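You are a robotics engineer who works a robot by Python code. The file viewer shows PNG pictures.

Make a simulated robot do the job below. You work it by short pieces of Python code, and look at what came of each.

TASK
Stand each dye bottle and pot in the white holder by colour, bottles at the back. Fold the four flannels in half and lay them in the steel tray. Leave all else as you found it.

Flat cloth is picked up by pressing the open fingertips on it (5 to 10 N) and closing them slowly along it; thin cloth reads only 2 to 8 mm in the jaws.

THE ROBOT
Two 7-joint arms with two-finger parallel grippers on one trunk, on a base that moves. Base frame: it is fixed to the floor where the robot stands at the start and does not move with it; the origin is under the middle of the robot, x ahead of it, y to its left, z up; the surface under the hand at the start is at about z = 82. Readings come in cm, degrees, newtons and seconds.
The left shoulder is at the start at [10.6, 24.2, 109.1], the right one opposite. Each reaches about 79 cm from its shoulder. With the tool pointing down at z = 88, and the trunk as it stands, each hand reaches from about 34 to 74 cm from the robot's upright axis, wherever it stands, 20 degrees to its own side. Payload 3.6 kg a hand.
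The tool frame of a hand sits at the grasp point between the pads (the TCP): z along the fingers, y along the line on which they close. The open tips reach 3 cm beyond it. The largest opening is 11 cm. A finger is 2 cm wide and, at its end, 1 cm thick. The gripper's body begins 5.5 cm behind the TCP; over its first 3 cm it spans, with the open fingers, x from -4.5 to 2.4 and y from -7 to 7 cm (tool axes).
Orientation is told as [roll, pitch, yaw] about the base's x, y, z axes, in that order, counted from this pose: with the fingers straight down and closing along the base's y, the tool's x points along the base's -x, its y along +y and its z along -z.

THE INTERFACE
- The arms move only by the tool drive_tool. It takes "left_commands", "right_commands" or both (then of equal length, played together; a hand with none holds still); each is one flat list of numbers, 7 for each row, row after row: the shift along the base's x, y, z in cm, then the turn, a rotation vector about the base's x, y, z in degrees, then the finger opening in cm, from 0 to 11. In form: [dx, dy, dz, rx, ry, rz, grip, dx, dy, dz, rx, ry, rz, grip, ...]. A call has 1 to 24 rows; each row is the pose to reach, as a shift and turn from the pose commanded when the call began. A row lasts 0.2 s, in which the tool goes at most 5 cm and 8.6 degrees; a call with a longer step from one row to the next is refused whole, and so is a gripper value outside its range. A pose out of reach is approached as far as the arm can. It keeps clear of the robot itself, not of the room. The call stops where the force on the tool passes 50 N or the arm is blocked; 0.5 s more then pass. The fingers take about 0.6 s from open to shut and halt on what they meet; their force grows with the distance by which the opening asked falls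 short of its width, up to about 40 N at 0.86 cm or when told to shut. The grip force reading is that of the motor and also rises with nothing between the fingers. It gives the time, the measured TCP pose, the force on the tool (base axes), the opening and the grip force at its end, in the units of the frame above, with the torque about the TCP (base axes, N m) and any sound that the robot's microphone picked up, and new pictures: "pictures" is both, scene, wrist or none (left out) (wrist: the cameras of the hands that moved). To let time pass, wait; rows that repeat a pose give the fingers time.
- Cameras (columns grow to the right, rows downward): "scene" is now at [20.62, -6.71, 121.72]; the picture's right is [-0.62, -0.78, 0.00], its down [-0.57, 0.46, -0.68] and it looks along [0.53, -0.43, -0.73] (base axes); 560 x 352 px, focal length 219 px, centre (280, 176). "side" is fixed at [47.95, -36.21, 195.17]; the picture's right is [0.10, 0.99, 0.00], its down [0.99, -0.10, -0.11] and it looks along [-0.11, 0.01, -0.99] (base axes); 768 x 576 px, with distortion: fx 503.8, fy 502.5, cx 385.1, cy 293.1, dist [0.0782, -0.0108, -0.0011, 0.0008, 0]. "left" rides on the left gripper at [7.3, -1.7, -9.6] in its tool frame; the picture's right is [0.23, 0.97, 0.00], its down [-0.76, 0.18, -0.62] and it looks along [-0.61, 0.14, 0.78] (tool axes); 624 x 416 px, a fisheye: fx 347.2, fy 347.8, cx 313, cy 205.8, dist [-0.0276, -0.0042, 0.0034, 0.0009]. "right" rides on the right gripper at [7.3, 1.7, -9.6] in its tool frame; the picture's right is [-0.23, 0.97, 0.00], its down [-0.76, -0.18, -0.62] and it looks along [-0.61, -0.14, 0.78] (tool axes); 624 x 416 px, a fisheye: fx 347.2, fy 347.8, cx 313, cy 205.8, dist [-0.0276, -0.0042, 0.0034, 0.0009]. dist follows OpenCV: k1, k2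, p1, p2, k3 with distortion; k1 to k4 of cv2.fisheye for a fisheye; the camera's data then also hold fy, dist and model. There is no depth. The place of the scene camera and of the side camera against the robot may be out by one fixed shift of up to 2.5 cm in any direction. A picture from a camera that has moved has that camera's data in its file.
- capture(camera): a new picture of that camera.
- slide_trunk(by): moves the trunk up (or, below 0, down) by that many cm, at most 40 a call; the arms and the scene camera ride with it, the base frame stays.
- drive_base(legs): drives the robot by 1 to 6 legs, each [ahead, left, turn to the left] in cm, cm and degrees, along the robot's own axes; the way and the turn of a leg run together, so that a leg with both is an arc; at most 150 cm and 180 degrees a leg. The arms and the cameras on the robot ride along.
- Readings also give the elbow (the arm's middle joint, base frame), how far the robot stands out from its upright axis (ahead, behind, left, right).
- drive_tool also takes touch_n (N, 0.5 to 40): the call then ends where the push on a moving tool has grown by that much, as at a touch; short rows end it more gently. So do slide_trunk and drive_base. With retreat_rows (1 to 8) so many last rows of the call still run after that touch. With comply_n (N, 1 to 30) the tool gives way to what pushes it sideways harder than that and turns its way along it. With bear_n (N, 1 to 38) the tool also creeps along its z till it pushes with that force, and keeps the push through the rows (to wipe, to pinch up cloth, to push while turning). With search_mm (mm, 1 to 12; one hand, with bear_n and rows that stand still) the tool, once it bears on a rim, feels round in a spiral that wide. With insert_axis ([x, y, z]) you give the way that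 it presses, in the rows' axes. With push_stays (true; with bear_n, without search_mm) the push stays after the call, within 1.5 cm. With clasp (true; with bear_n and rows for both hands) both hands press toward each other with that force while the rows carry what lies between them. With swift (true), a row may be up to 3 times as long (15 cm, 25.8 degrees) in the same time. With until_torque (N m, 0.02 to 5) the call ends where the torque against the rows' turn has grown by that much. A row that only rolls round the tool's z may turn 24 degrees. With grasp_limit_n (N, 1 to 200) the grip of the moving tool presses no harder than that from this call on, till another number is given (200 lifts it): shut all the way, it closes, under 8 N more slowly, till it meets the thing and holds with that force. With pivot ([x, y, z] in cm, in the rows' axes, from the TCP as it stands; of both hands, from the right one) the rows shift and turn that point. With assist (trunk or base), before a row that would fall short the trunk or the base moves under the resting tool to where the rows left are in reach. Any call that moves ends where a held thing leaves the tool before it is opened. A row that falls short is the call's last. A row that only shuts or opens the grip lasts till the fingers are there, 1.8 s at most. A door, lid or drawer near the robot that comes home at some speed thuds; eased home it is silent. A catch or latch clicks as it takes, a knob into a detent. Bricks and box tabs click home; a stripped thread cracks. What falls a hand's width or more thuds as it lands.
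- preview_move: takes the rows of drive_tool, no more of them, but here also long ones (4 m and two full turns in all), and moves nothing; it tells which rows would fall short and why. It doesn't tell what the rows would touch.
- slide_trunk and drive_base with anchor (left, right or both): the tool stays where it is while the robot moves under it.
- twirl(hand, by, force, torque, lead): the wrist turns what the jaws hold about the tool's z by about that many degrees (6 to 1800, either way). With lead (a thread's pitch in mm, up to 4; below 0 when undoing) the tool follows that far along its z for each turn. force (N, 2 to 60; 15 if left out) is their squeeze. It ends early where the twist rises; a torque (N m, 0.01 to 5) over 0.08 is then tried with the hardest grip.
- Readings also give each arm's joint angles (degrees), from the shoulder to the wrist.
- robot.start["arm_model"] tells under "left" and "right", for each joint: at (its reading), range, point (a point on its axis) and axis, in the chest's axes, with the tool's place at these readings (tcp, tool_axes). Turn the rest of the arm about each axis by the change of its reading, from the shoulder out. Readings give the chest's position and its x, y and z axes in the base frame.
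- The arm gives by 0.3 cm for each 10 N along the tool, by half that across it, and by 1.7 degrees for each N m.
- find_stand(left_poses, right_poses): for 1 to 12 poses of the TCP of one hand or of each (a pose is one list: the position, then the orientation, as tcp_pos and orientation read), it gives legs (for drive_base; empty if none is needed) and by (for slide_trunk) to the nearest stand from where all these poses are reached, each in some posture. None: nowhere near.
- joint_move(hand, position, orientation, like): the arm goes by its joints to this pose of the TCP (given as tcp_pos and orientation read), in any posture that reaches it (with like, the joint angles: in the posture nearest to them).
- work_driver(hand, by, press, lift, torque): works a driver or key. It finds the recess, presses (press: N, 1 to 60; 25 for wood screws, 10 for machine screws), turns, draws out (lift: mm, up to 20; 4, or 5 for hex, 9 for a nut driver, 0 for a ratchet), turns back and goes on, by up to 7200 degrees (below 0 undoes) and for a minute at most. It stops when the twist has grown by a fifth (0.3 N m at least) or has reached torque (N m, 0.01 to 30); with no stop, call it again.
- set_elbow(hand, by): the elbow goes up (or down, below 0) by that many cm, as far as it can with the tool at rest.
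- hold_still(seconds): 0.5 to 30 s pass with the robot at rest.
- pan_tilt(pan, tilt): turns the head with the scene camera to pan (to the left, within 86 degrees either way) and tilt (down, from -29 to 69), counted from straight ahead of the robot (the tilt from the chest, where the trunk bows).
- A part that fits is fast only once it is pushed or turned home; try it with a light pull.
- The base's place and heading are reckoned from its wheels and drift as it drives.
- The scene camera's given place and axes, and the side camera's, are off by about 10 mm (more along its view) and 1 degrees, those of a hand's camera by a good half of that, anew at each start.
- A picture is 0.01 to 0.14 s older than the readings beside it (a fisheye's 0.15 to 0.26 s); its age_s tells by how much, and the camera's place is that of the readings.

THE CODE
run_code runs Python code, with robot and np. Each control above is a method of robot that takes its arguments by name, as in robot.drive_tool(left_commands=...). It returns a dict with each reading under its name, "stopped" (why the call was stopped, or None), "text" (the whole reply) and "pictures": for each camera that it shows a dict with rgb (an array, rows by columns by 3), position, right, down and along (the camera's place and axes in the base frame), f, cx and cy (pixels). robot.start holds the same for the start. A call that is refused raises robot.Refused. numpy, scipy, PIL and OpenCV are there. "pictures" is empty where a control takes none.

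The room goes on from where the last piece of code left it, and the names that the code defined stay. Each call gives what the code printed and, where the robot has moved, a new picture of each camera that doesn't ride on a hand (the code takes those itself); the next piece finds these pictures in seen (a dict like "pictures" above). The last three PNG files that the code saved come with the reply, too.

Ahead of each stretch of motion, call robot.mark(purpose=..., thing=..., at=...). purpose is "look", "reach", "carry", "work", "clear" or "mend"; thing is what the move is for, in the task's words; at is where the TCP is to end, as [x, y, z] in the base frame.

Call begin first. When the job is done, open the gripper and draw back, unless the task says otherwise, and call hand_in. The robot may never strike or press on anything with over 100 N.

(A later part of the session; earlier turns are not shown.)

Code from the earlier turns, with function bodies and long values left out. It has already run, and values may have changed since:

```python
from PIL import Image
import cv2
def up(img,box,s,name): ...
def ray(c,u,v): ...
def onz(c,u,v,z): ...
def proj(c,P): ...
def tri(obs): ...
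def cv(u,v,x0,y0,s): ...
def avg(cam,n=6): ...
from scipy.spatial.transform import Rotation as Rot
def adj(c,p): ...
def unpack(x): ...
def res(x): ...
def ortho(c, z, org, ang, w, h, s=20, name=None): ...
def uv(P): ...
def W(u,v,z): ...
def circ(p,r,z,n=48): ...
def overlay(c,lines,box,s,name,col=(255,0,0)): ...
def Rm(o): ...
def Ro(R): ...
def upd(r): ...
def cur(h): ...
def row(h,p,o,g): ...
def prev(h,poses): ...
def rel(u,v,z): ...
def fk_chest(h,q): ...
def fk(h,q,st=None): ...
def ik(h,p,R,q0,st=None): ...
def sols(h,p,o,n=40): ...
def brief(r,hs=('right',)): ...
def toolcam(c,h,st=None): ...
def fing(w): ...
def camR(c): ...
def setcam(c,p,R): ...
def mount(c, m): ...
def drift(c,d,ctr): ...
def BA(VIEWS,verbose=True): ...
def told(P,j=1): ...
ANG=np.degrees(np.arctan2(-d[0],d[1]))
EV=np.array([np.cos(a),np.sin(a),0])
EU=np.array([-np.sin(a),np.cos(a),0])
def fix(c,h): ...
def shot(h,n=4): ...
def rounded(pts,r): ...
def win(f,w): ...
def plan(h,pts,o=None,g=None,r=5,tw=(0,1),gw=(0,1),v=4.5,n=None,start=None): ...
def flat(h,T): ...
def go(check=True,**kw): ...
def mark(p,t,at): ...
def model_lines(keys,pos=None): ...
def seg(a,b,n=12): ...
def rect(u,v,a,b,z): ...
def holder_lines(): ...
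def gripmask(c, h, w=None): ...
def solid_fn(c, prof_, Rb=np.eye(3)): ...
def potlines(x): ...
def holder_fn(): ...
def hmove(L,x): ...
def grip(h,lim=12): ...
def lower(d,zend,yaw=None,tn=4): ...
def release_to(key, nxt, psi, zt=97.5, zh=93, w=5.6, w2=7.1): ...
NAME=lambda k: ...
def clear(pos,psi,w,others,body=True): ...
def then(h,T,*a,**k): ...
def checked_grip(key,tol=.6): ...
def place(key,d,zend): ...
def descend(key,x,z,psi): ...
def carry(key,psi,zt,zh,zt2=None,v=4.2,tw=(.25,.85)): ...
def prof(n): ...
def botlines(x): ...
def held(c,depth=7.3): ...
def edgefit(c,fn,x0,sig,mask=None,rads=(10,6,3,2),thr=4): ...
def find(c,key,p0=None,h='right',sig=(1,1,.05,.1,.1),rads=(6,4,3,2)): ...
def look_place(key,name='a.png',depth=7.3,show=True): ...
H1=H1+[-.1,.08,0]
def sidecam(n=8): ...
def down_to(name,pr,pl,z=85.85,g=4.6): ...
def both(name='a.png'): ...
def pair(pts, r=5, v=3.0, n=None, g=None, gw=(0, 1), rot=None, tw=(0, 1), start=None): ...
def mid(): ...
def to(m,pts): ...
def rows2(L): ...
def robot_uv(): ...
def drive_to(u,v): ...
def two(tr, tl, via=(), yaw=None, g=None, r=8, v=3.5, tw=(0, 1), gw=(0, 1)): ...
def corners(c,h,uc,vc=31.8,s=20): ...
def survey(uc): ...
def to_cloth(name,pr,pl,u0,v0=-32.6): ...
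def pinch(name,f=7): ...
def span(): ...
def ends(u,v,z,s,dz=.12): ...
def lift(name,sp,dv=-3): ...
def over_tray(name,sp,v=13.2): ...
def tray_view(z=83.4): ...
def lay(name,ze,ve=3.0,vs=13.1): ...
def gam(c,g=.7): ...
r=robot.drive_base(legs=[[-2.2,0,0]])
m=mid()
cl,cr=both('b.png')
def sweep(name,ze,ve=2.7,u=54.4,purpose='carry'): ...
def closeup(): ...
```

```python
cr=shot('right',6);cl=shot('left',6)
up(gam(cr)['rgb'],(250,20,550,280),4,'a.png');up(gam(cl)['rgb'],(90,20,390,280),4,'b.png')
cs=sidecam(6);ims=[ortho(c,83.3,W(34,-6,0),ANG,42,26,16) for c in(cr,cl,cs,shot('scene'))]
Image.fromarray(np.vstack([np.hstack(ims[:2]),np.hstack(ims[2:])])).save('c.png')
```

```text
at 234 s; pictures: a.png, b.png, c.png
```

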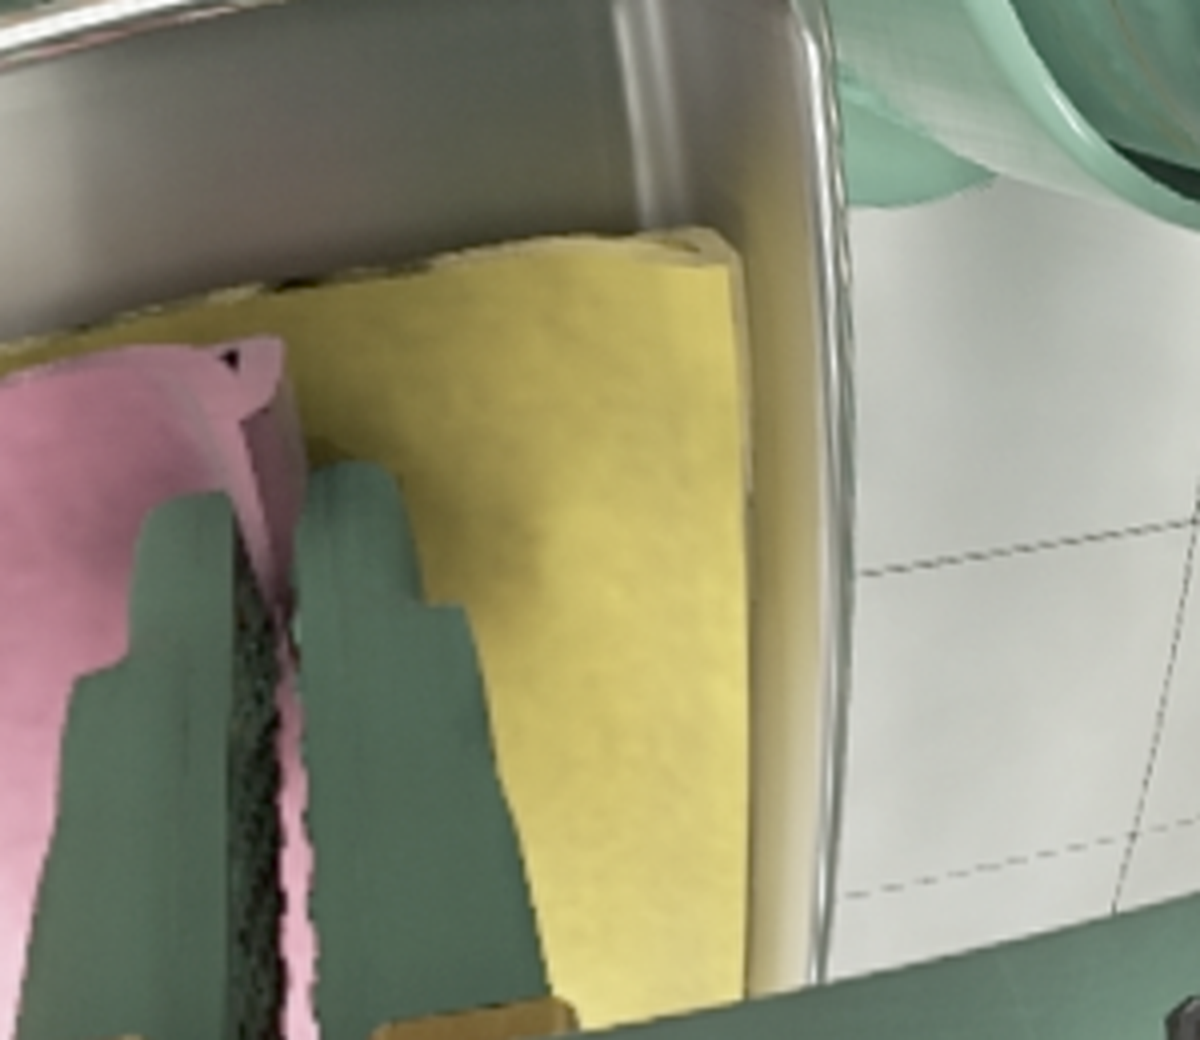

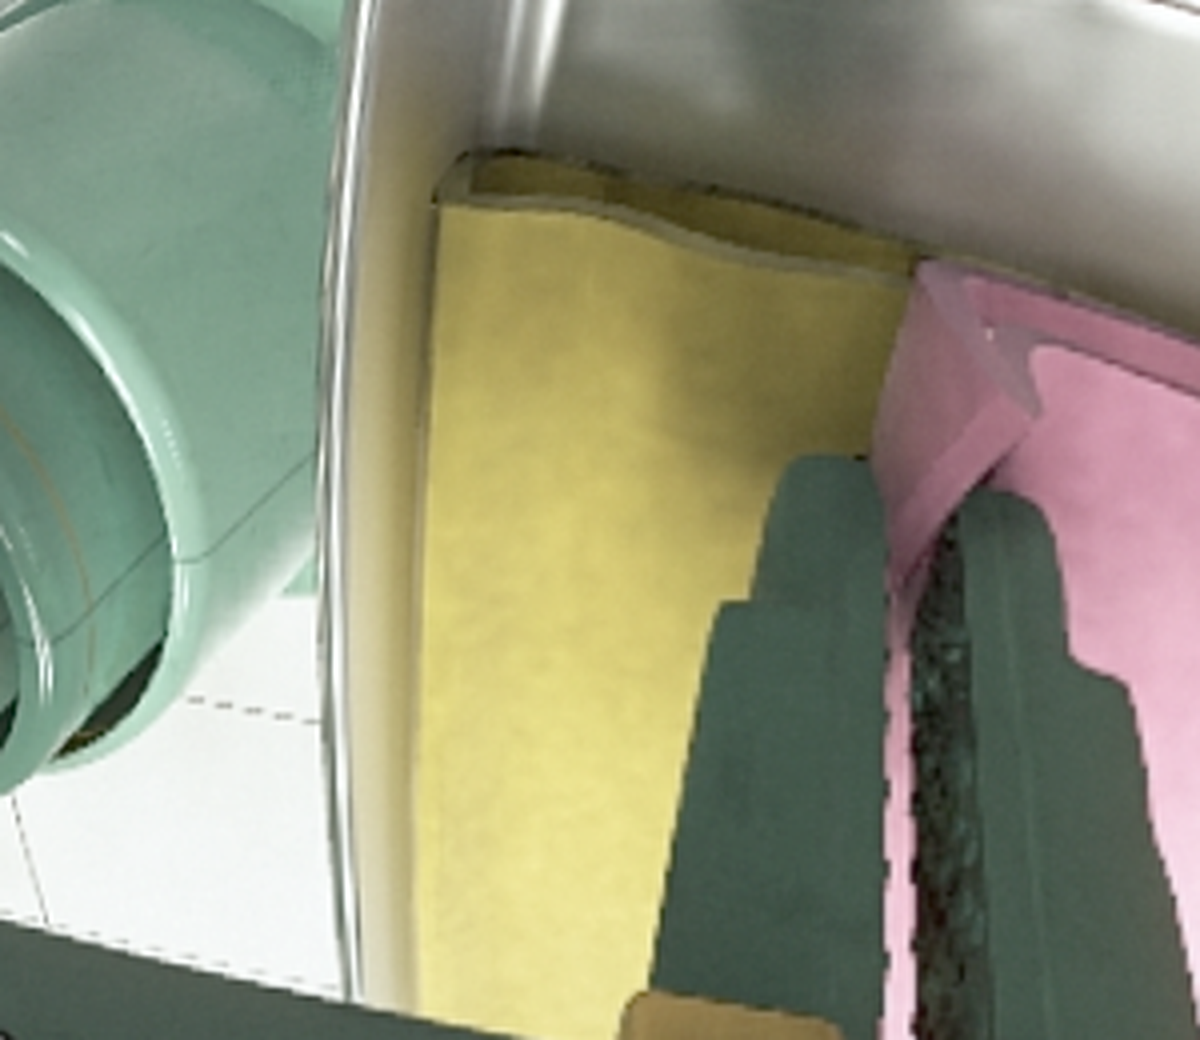

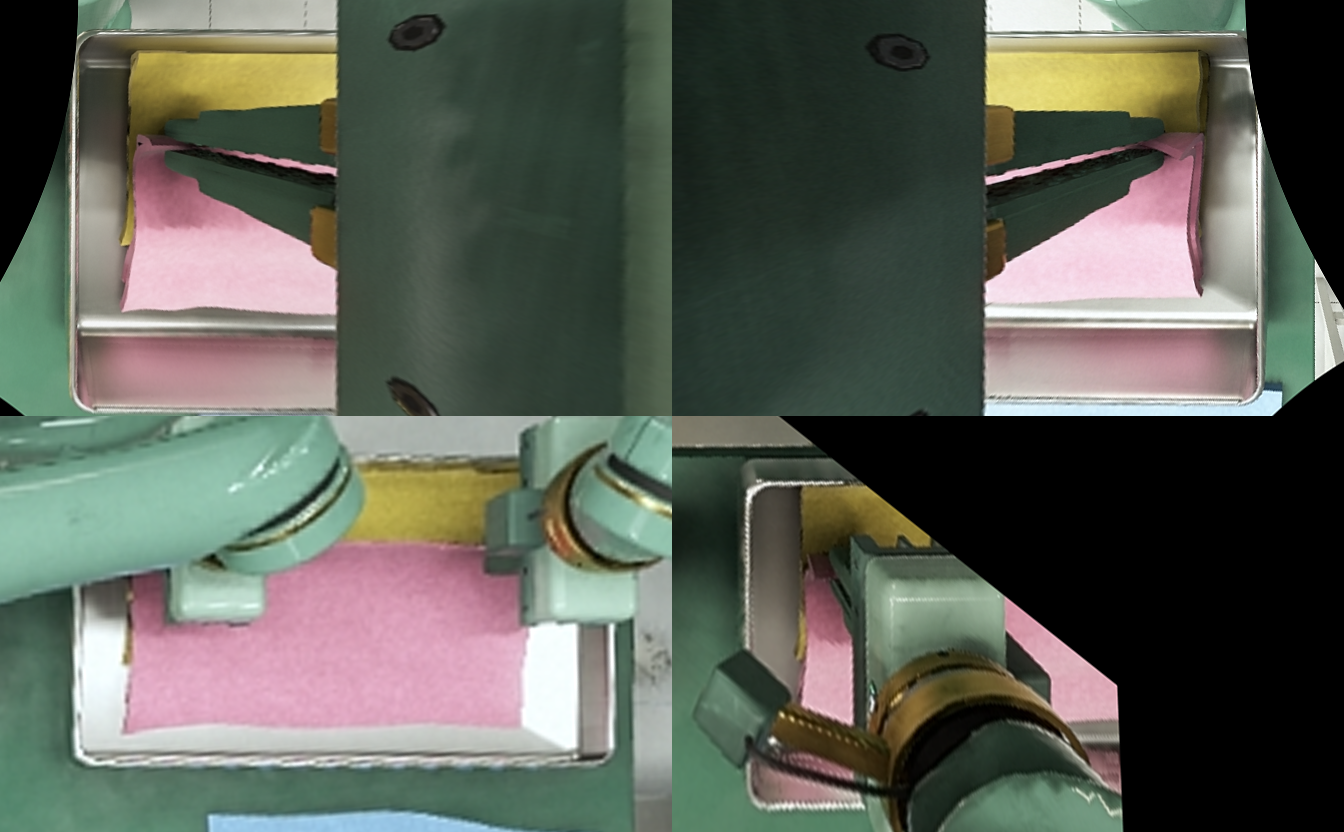

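```python
REL=[(0,0,.05,1.5,0),(0,0,.15,2.2,0),(0,-.3,.3,2.2,1),(0,-.9,.45,2.2,3),(0,-1.6,.7,2.2,5),(0,-2.1,1.3,2.2,6),(0,-2.2,2.6,2.4,6),(0,-1.6,4.8,3,5),(0,-.2,7,3.7,3),(0,1.3,8.6,4.3,1),(0,2.2,9.2,4.6,0)]
mark('clear','pink flannel',cur('right')[0]+[0,0,9])
go(**rows2(REL))
tray_view(83.9)
```

```text
11 rows
t=241.3 stopped=None
 left p=[42.16, 8.63, 97.29] o=[0.2, 0.0, -100.4] F=[-0.2, 0.5, 0.1] M=[-0.06, -0.02, -0.01] w=4.59 g=0.0 q=[ 106.   62.  -76.  130.  145. -126.   24.]
 right p=[38.42, -11.46, 97.5] o=[0.2, 0.2, 79.5] F=[-0.5, -0.3, -0.1] M=[0.05, -0.08, -0.01] w=4.66 g=0.0 q=[ 122.    5.  -94.  102.  139. -101.   36.]
[54.41  4.93 97.4 ]
at 241 s; pictures: scene, side, a.png, b.png
```

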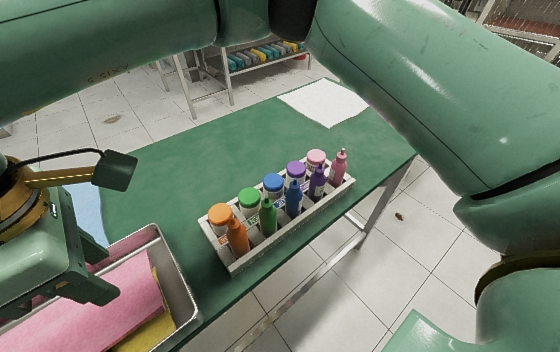

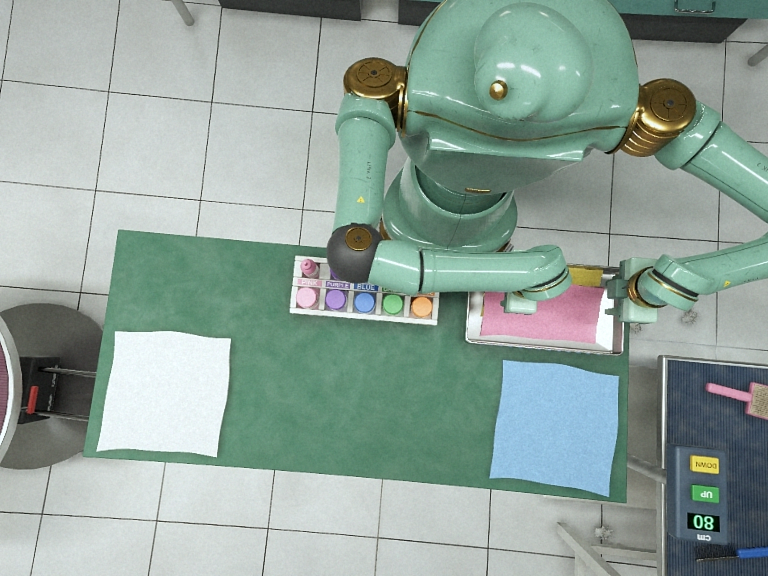

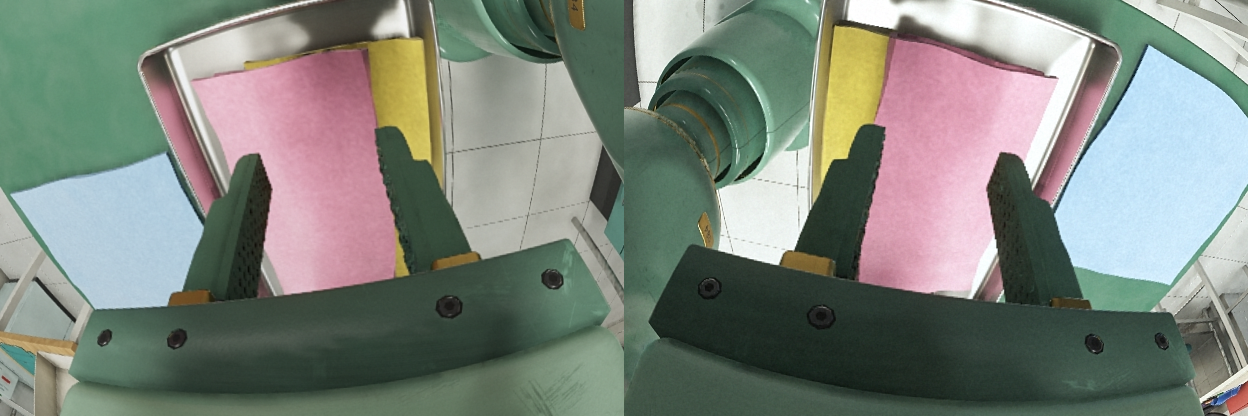

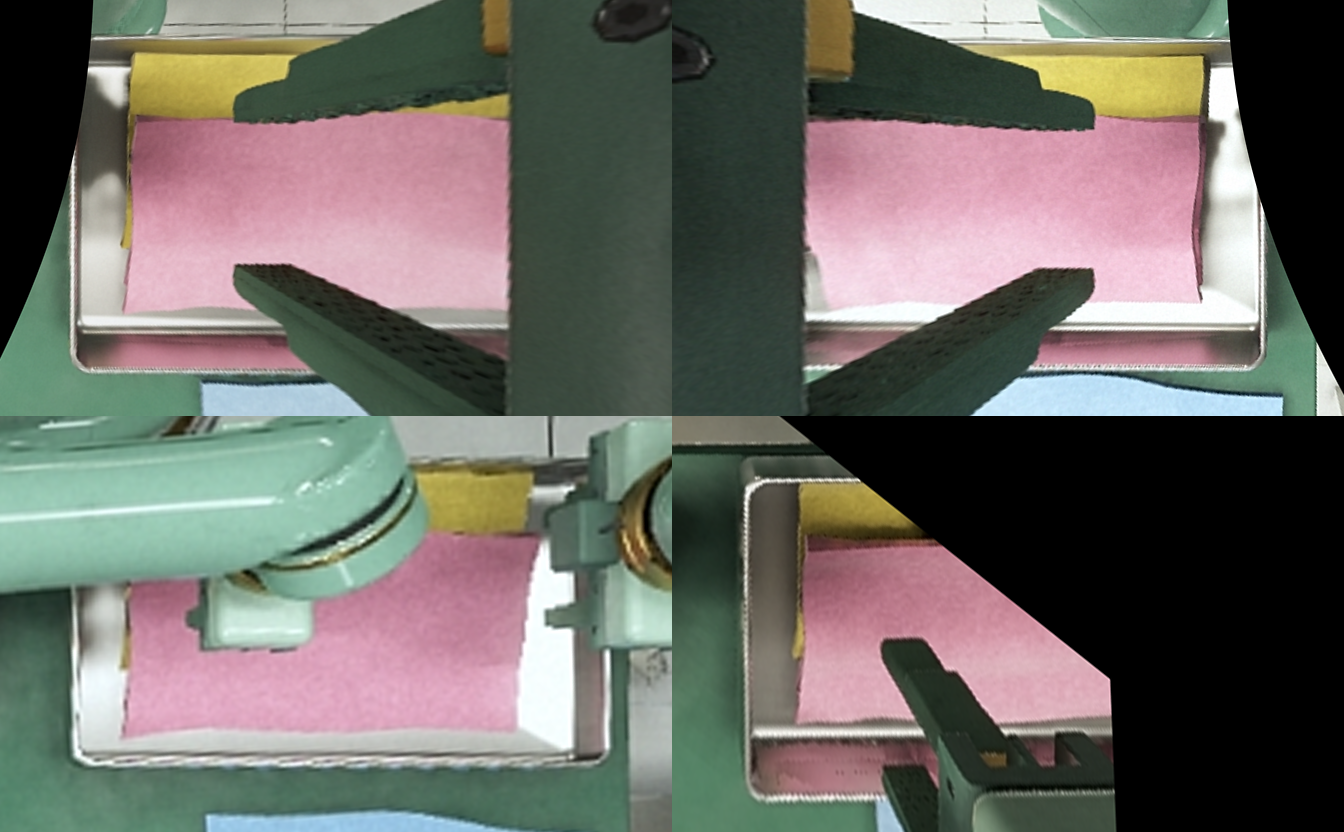

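```python
to_cloth('white flannel',np.array([-34.8,32.1]),np.array([-14.5,31.8]),-20.5,-32.8)
pr,pl=survey(-24.8)
```

```text
11 rows
t=244.1 stopped=None
 left p=[62.22, -14.7, 94.93] o=[0.1, 0.0, -99.9] F=[-0.3, 0.3, 0.3] M=[-0.04, -0.03, 0.0] w=4.59 g=0.0 q=[ 102.    4.  -72.   49.  121. -128.   -0.]
 right p=[58.83, -34.65, 94.9] o=[-0.3, -0.1, 80.0] F=[-0.7, -0.6, -0.3] M=[0.08, -0.11, 0.0] w=4.66 g=0.0 q=[ 109.   18.  -90.   58.  131. -114.  -12.]
t=247.8 stopped=None
 left p=[54.18, -72.85, 94.93] o=[0.1, 0.0, -99.1] F=[-0.2, 0.6, 0.2] M=[-0.07, -0.03, 0.0] w=4.59 g=0.1 q=[ 102.    4.  -72.   49.  121. -128.   -0.]
 right p=[51.07, -92.86, 94.94] o=[-0.3, -0.1, 80.8] F=[-0.7, -0.5, -0.1] M=[0.08, -0.11, -0.01] w=4.66 g=0.1 q=[ 109.   18.  -90.   58.  131. -114.  -12.]
[3.0166439917060393, -59.890102469892064, 0.0] [-10.6, -67.36, -9.8] [-19.73 -33.04]
right [[-36.25  19.85]
 [-36.15  44.9 ]] left [[-11.4  19.3]
 [-10.9  44. ]] sides 25.050199600003193 24.705060210410334 25.060489320841285
pinch [-33.75  32.2 ] [-13.4   31.62]
at 248 s; pictures: scene, side, a.png
```

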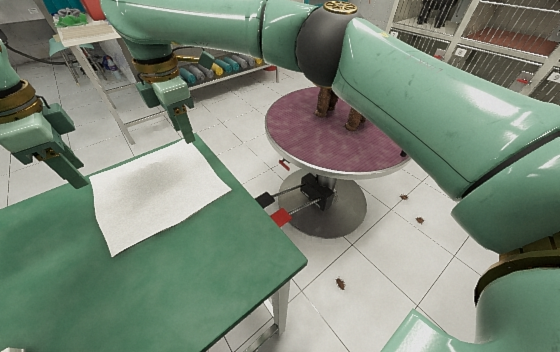

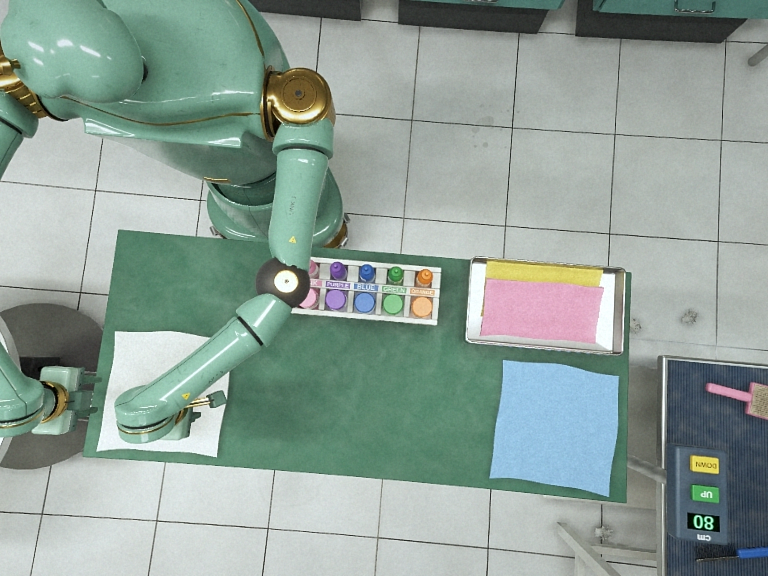

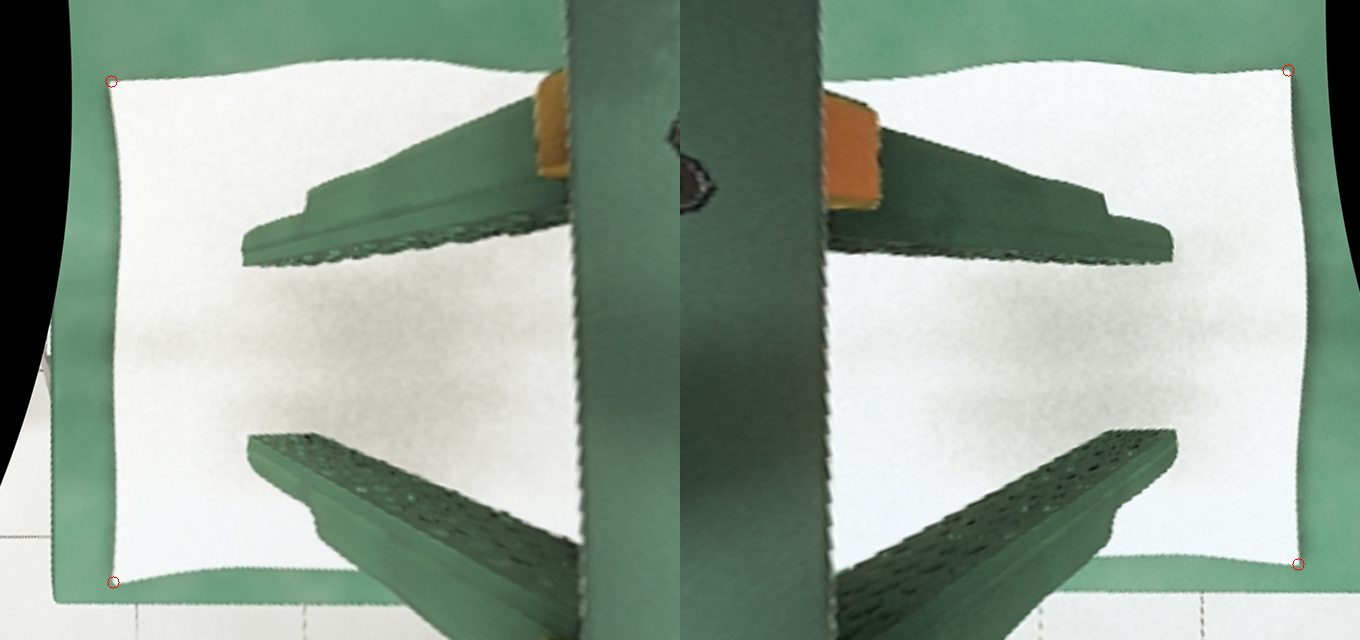

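```python
down_to('white flannel',pr+[0,.35],pl+[0,.35],z=85.7)
r=pinch('white flannel')
cl,cr=both()
```

```text
7 rows
t=249.7 stopped=None
 left p=[54.49, -73.02, 85.68] o=[0.0, 0.1, -99.1] F=[0.0, 0.2, 0.4] M=[-0.03, -0.01, -0.02] w=4.59 g=0.0 q=[  92.    3.  -72.   47.  108. -116.   -9.]
 right p=[51.34, -93.04, 85.71] o=[-0.2, 0.0, 81.2] F=[-0.5, -0.5, 0.0] M=[0.08, -0.08, 0.0] w=4.66 g=0.0 q=[  99.   18.  -90.   57.  120. -104.  -18.]
t=256.8 stopped=None
 left p=[54.37, -73.06, 85.1] o=[0.1, 0.2, -98.8] F=[-2.4, 0.3, 7.1] M=[-0.03, 0.06, -0.02] w=0.56 g=8.4 q=[  92.    2.  -72.   46.  107. -115.  -10.]
 right p=[51.24, -93.06, 85.39] o=[-0.3, -0.1, 81.0] F=[-1.3, -0.5, 6.7] M=[0.04, -0.08, -0.01] w=0.61 g=8.4 q=[  99.   17.  -90.   57.  119. -104.  -18.]
at 257 s; pictures: scene, side, a.png
```

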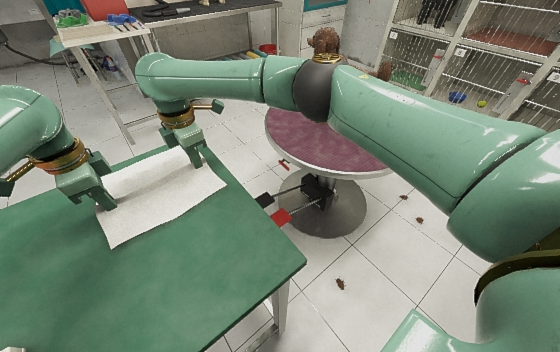

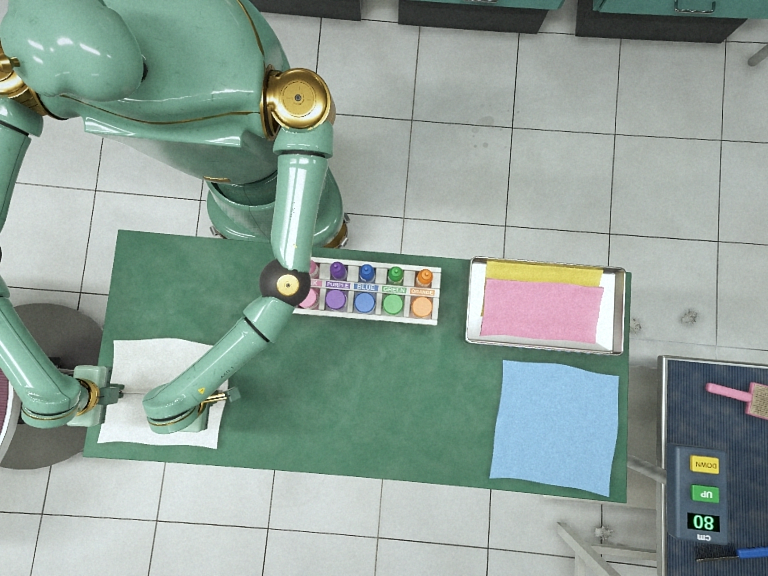

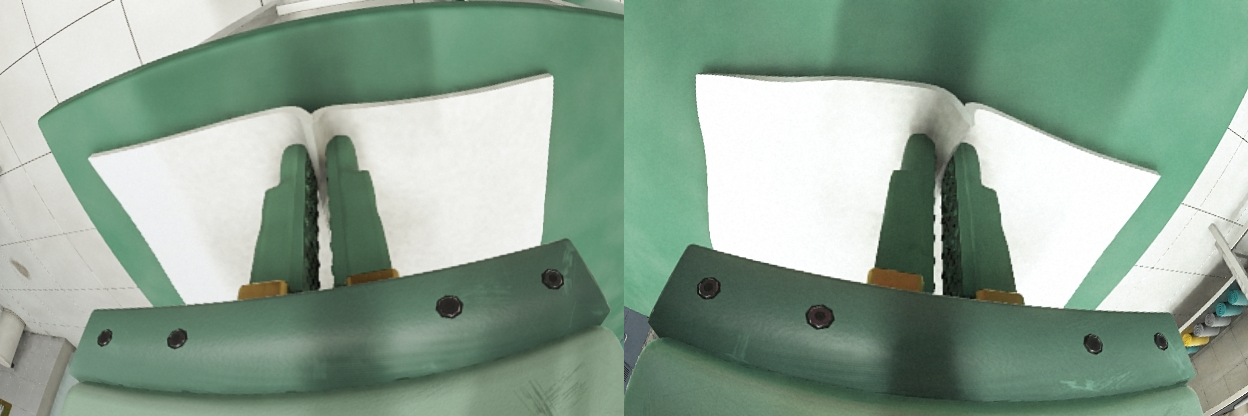

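```python
sp=span();print(sp)
lift('white flannel',sp,dv=-5)
mark('carry','white flannel',W(44.5,2.6,88.8))
r=robot.drive_base(legs=[[-.3,78.5,0]]);brief(r,('left','right'));print(r['robot x, y, heading'],robot_uv(),mid())
def tray_view(z=83.4,v0=-6,h=26):
    cl,cr=both();cs=sidecam(3)
    ims=[ortho(c,z,W(34,v0,0),ANG,42,h,16) for c in(cr,cl,cs,shot('scene'))]
    Image.fromarray(np.vstack([np.hstack(ims[:2]),np.hstack(ims[2:])])).save('b.png');print(mid())
tray_view(86.25)
```

```text
20.243440913046378
12 rows
t=259.7 stopped=None
 left p=[49.85, -72.17, 101.4] o=[-0.3, -0.2, -100.3] F=[0.0, 0.0, 0.0] M=[-0.08, 0.0, 0.0] w=0.54 g=7.7 q=[ 108.   10.  -74.   64.  138. -137.   15.]
 right p=[46.16, -92.09, 101.45] o=[0.2, 0.2, 79.5] F=[-0.3, 0.5, -0.3] M=[0.04, -0.08, 0.01] w=0.58 g=7.9 q=[ 117.   24.  -90.   74.  142. -122.    3.]
t=264.2 stopped=None
 left p=[62.73, 5.95, 101.35] o=[-0.4, -0.2, -100.1] F=[-0.2, -0.3, 0.5] M=[-0.09, -0.02, 0.0] w=0.54 g=7.9 q=[ 108.   10.  -74.   64.  138. -137.   15.]
 right p=[59.05, -14.04, 101.48] o=[0.2, 0.1, 79.7] F=[-0.3, 0.5, -0.5] M=[0.05, -0.08, 0.01] w=0.58 g=7.8 q=[ 117.   24.  -90.   74.  142. -122.    3.]
[2.21, 10.13, -9.6] [ 58.79 -34.62] [ 55.59  25.67 101.41]
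[ 55.59  25.67 101.41]
at 264 s; pictures: scene, side, a.png, b.png
```

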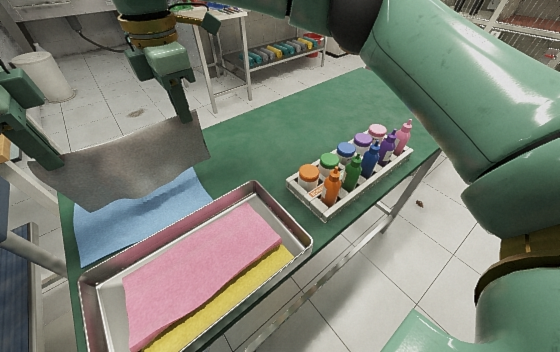

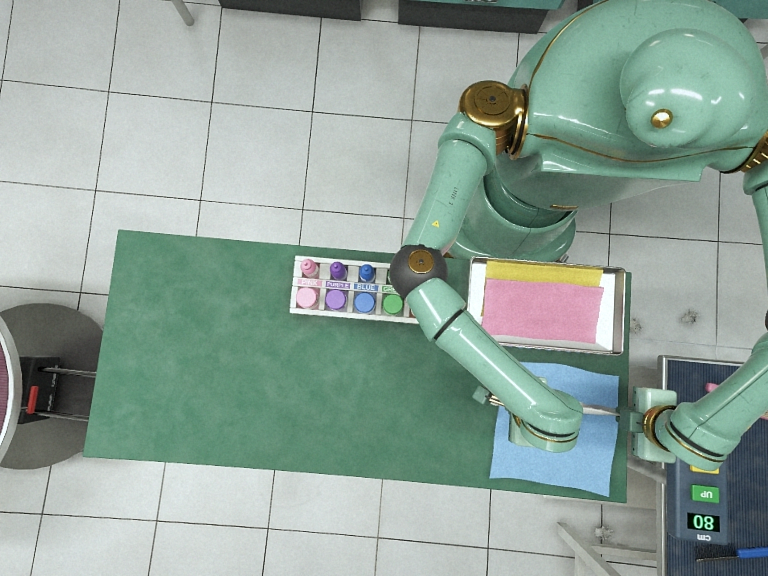

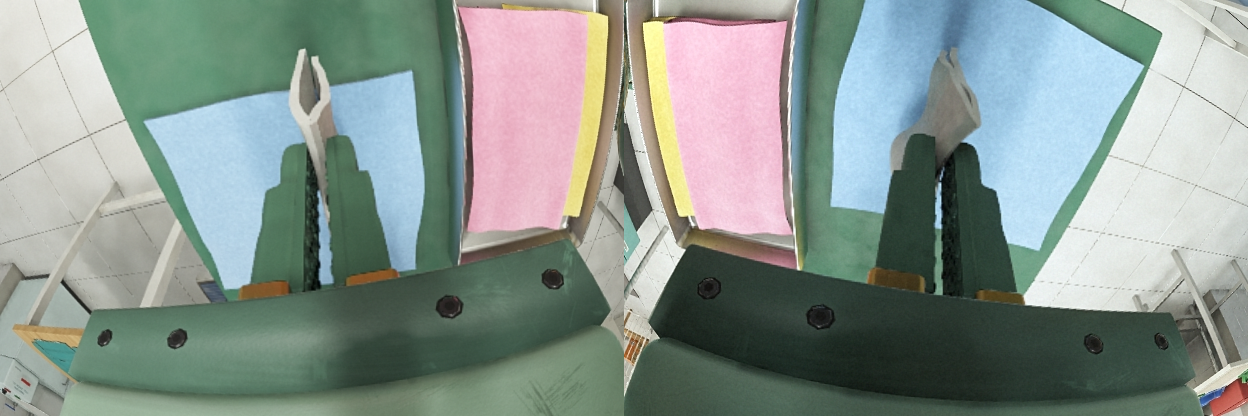

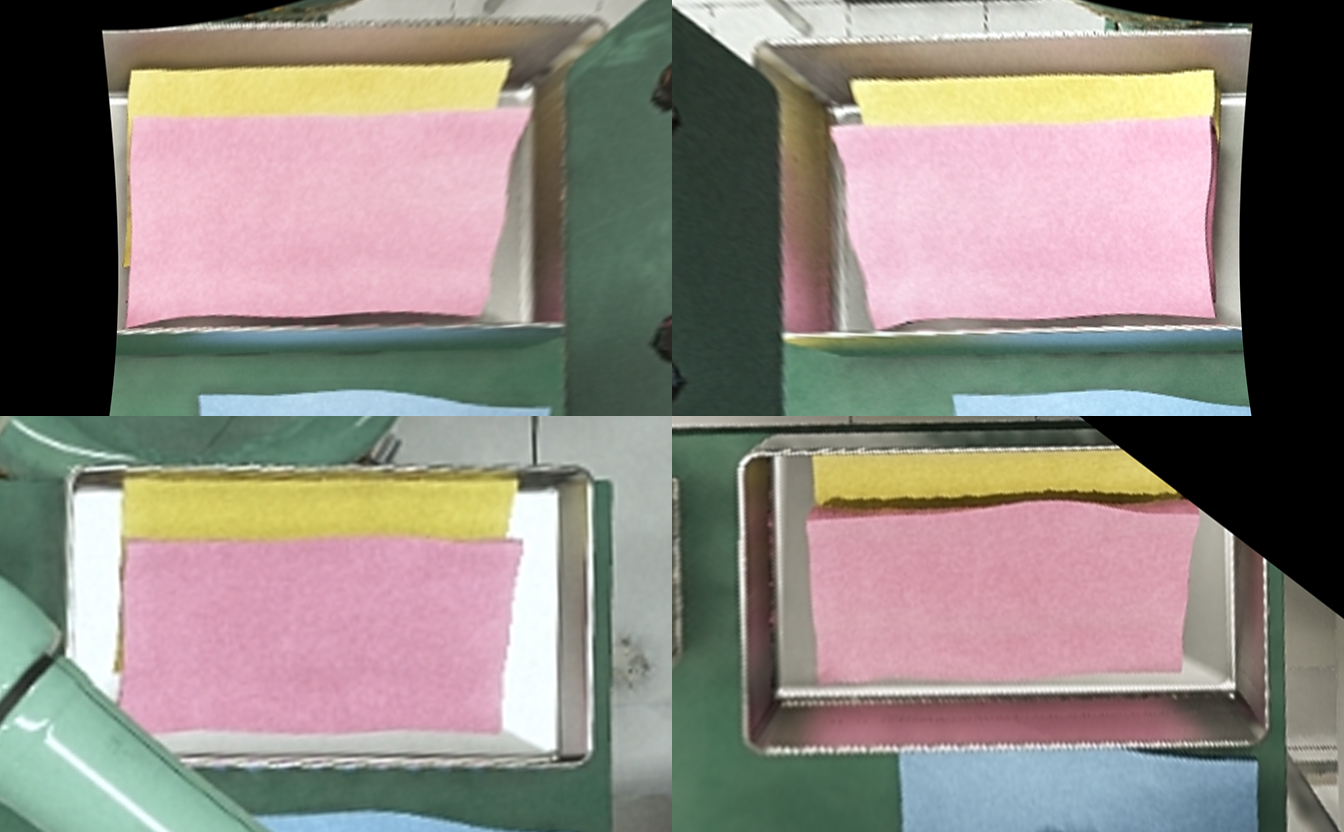

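```python
def reframe(du,dv,dang,at=(54.7,6.45)):
    global ANG,EU,EV,H1
    P=W(at[0]+du,at[1]+dv,0);ANG+=dang;a=np.radians(ANG);EV=np.array([np.cos(a),np.sin(a),0]);EU=np.array([-np.sin(a),np.cos(a),0]);H1=P-at[0]*EU-at[1]*EV
SC=sidecam(1);SF=(H1.copy(),ANG)
reframe(0.1,-1.15,.8);print(mid(),robot_uv())
def sidecam(n=8):
    c=dict(SC);c['rgb']=avg('side',n)['rgb'];R=Rot.from_euler('z',ANG-SF[1],degrees=True).as_matrix()
    return setcam(c,R@(c['position']-SF[0])+H1,R@camR(c))
cr=shot('right',6);cl=shot('left',6);sc=shot('scene',8)
up(sc['rgb'],(60,160,330,352),5,'a.png')
up(np.hstack([cr['rgb'][0:250,440:624],cl['rgb'][0:250,0:184]]),(0,0,368,250),4,'b.png')
```

```text
[ 55.2   26.83 101.41] [ 59.25 -33.41]
at 264 s; pictures: a.png, b.png
```

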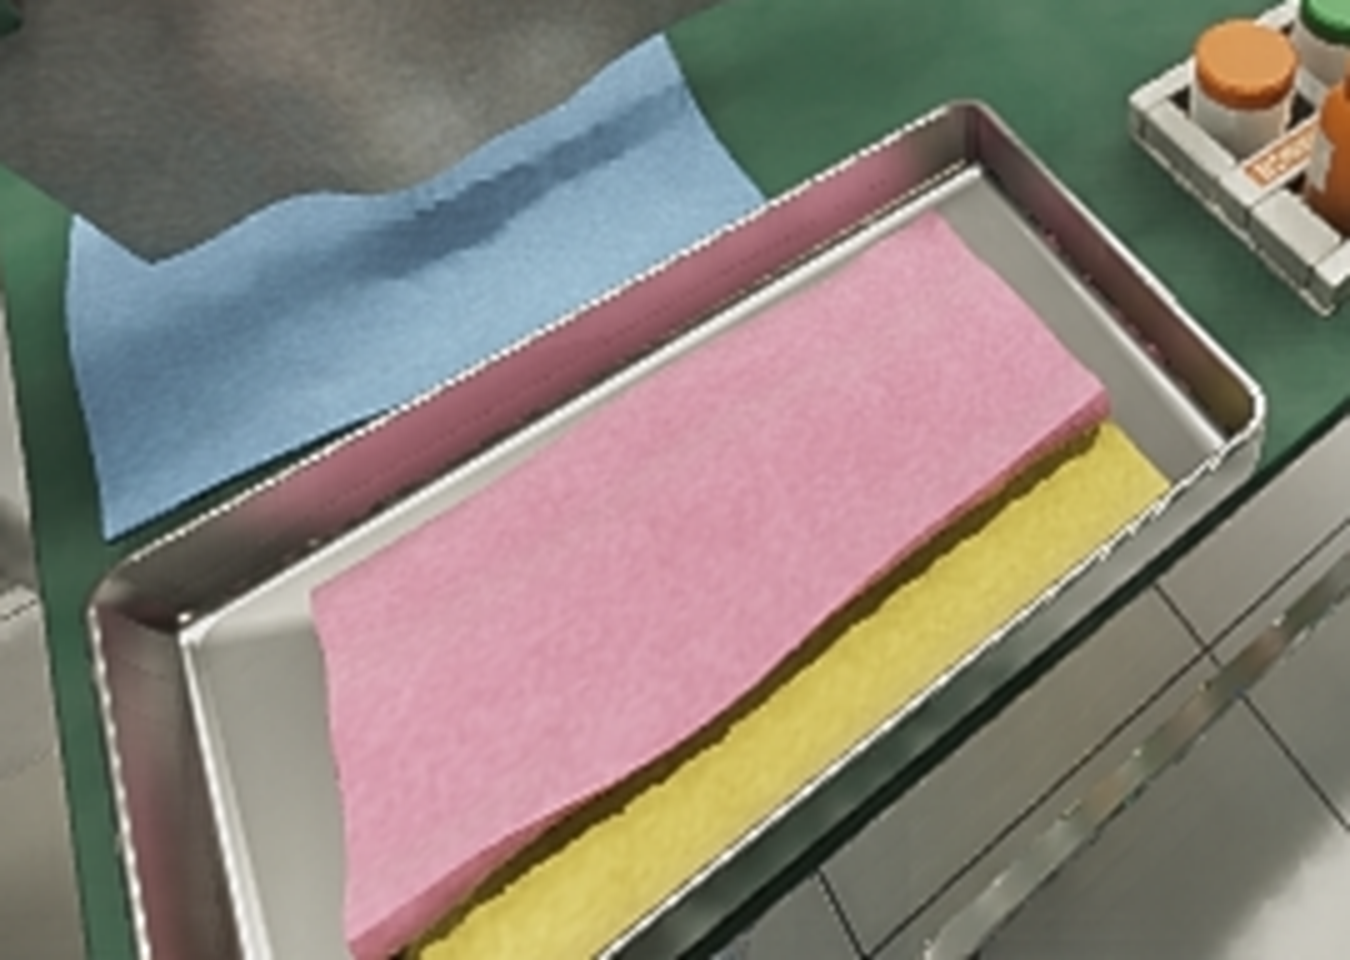

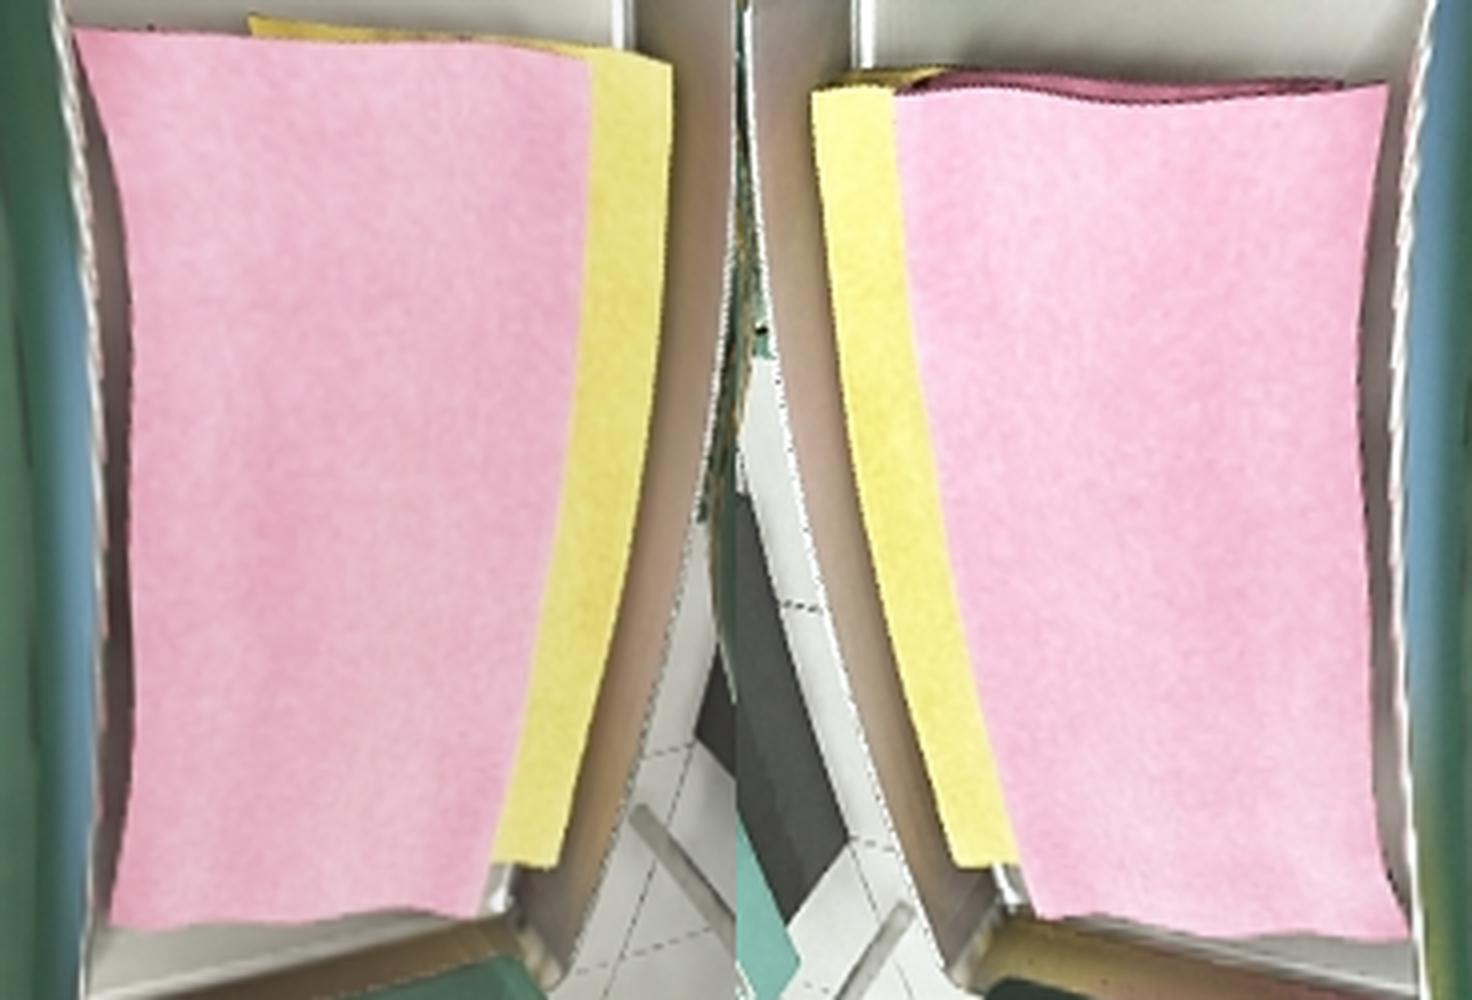

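```python
mark('carry','white flannel',W(44.4,2.5,89))
go(**two(*ends(54.5,14.0,101.6,sp),v=2.2))
cl=shot('left');cr=shot('right')
def gridded(c,z,u0,v0,w,h,s):
    im=ortho(c,z,W(u0,v0,0),ANG,w,h,s)
    for v in range(int(v0)+1,int(v0+h)):
        cv2.line(im,(0,int((v-v0)*s)),(14,int((v-v0)*s)),(255,0,0),1);cv2.putText(im,str(v),(16,int((v-v0)*s)+4),0,.4,(255,0,0),1)
    return im
Image.fromarray(np.vstack([np.hstack([gridded(cr,z,38,8,17,11,40),gridded(cl,z,54.5,8,17,11,40)]) for z in(88.0,86.25)])).save('a.png')
```

```text
9 rows
t=266.6 stopped=None
 left p=[49.8, 7.44, 101.46] o=[0.0, -0.3, -99.6] F=[0.1, -0.3, 0.1] M=[-0.04, 0.02, -0.01] w=0.54 g=7.6 q=[ 112.   21.  -79.  101.  146. -128.   38.]
 right p=[46.43, -12.47, 101.76] o=[-0.3, 0.3, 80.2] F=[-0.3, 0.1, -0.2] M=[0.08, -0.07, 0.01] w=0.58 g=7.5 q=[ 124.   39.  -92.  110.  146. -116.   20.]
at 267 s; pictures: scene, side, a.png
```

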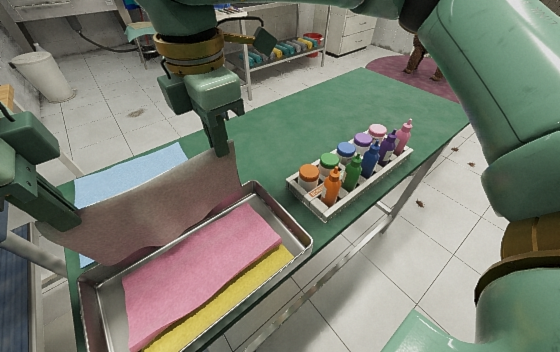

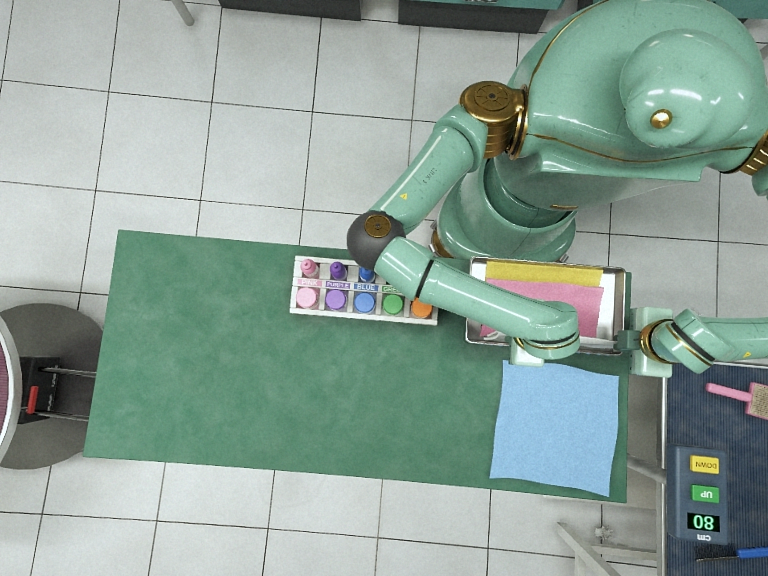

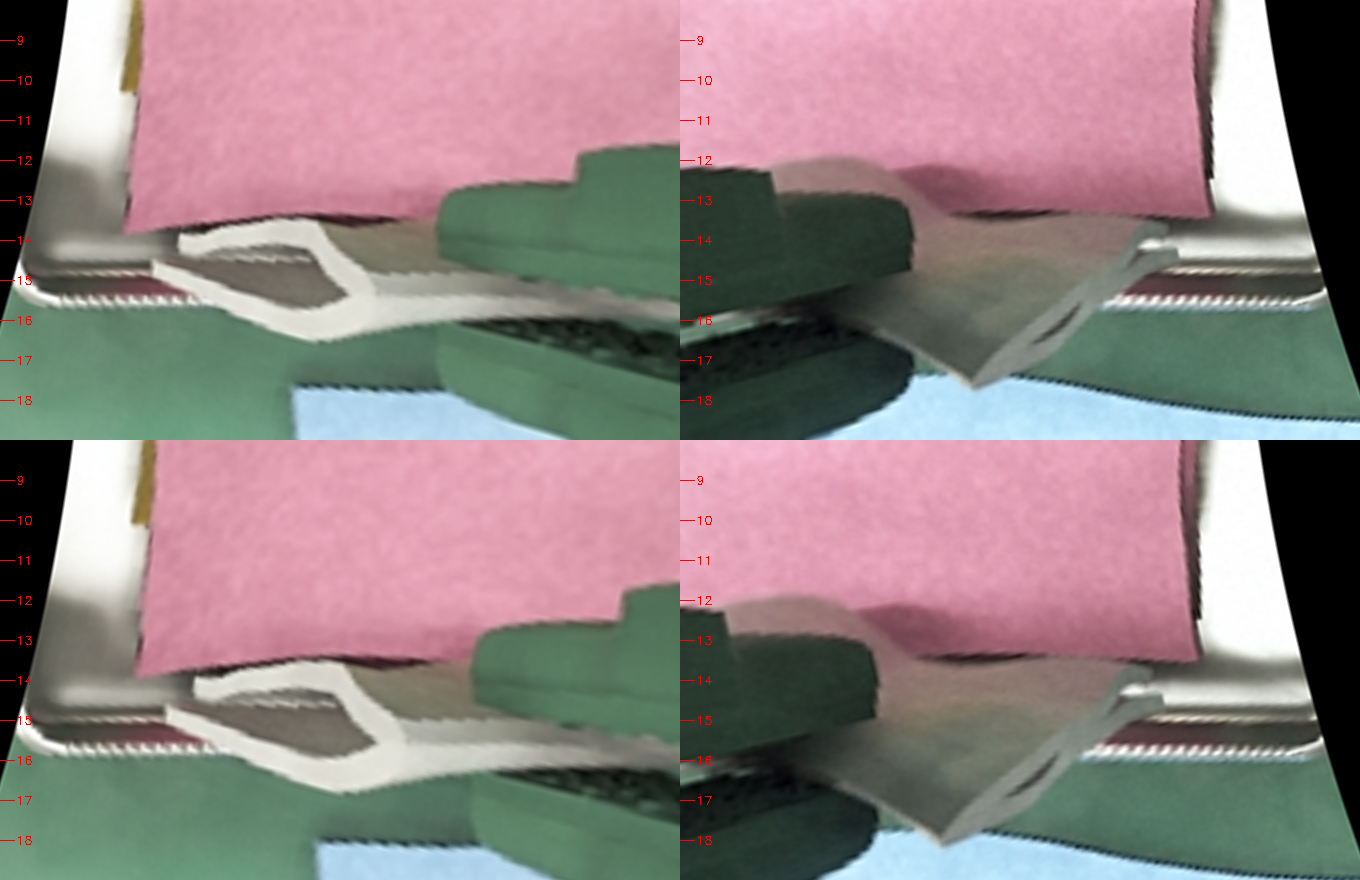

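```python
m=mid();mark('carry','white flannel',W(44.4,2.5,89))
go(**pair(to(m,[(54.5,14,97.3),(54.5,11.8,95.9),(54.5,8,92.7),(54.5,4.6,89.9),(54.5,2.5,89.0)]),r=[1.2,2,2,2],v=1.5))
closeup()
up(avg('side',6)['rgb'],(460,250,640,360),6,'b.png')
```

```text
17 rows
t=270.9 stopped=None
 left p=[38.47, 9.37, 88.91] o=[0.2, -0.2, -99.6] F=[0.3, -0.6, 0.5] M=[-0.07, -0.01, 0.0] w=0.54 g=8.0 q=[  96.   23.  -86.  128.  125. -117.   55.]
 right p=[35.1, -10.57, 89.16] o=[0.0, 0.1, 80.0] F=[0.5, 0.3, 0.0] M=[0.09, -0.03, 0.01] w=0.58 g=7.3 q=[ 109.   44.  -98.  139.  121. -102.   36.]
at 271 s; pictures: scene, side, a.png, b.png
```

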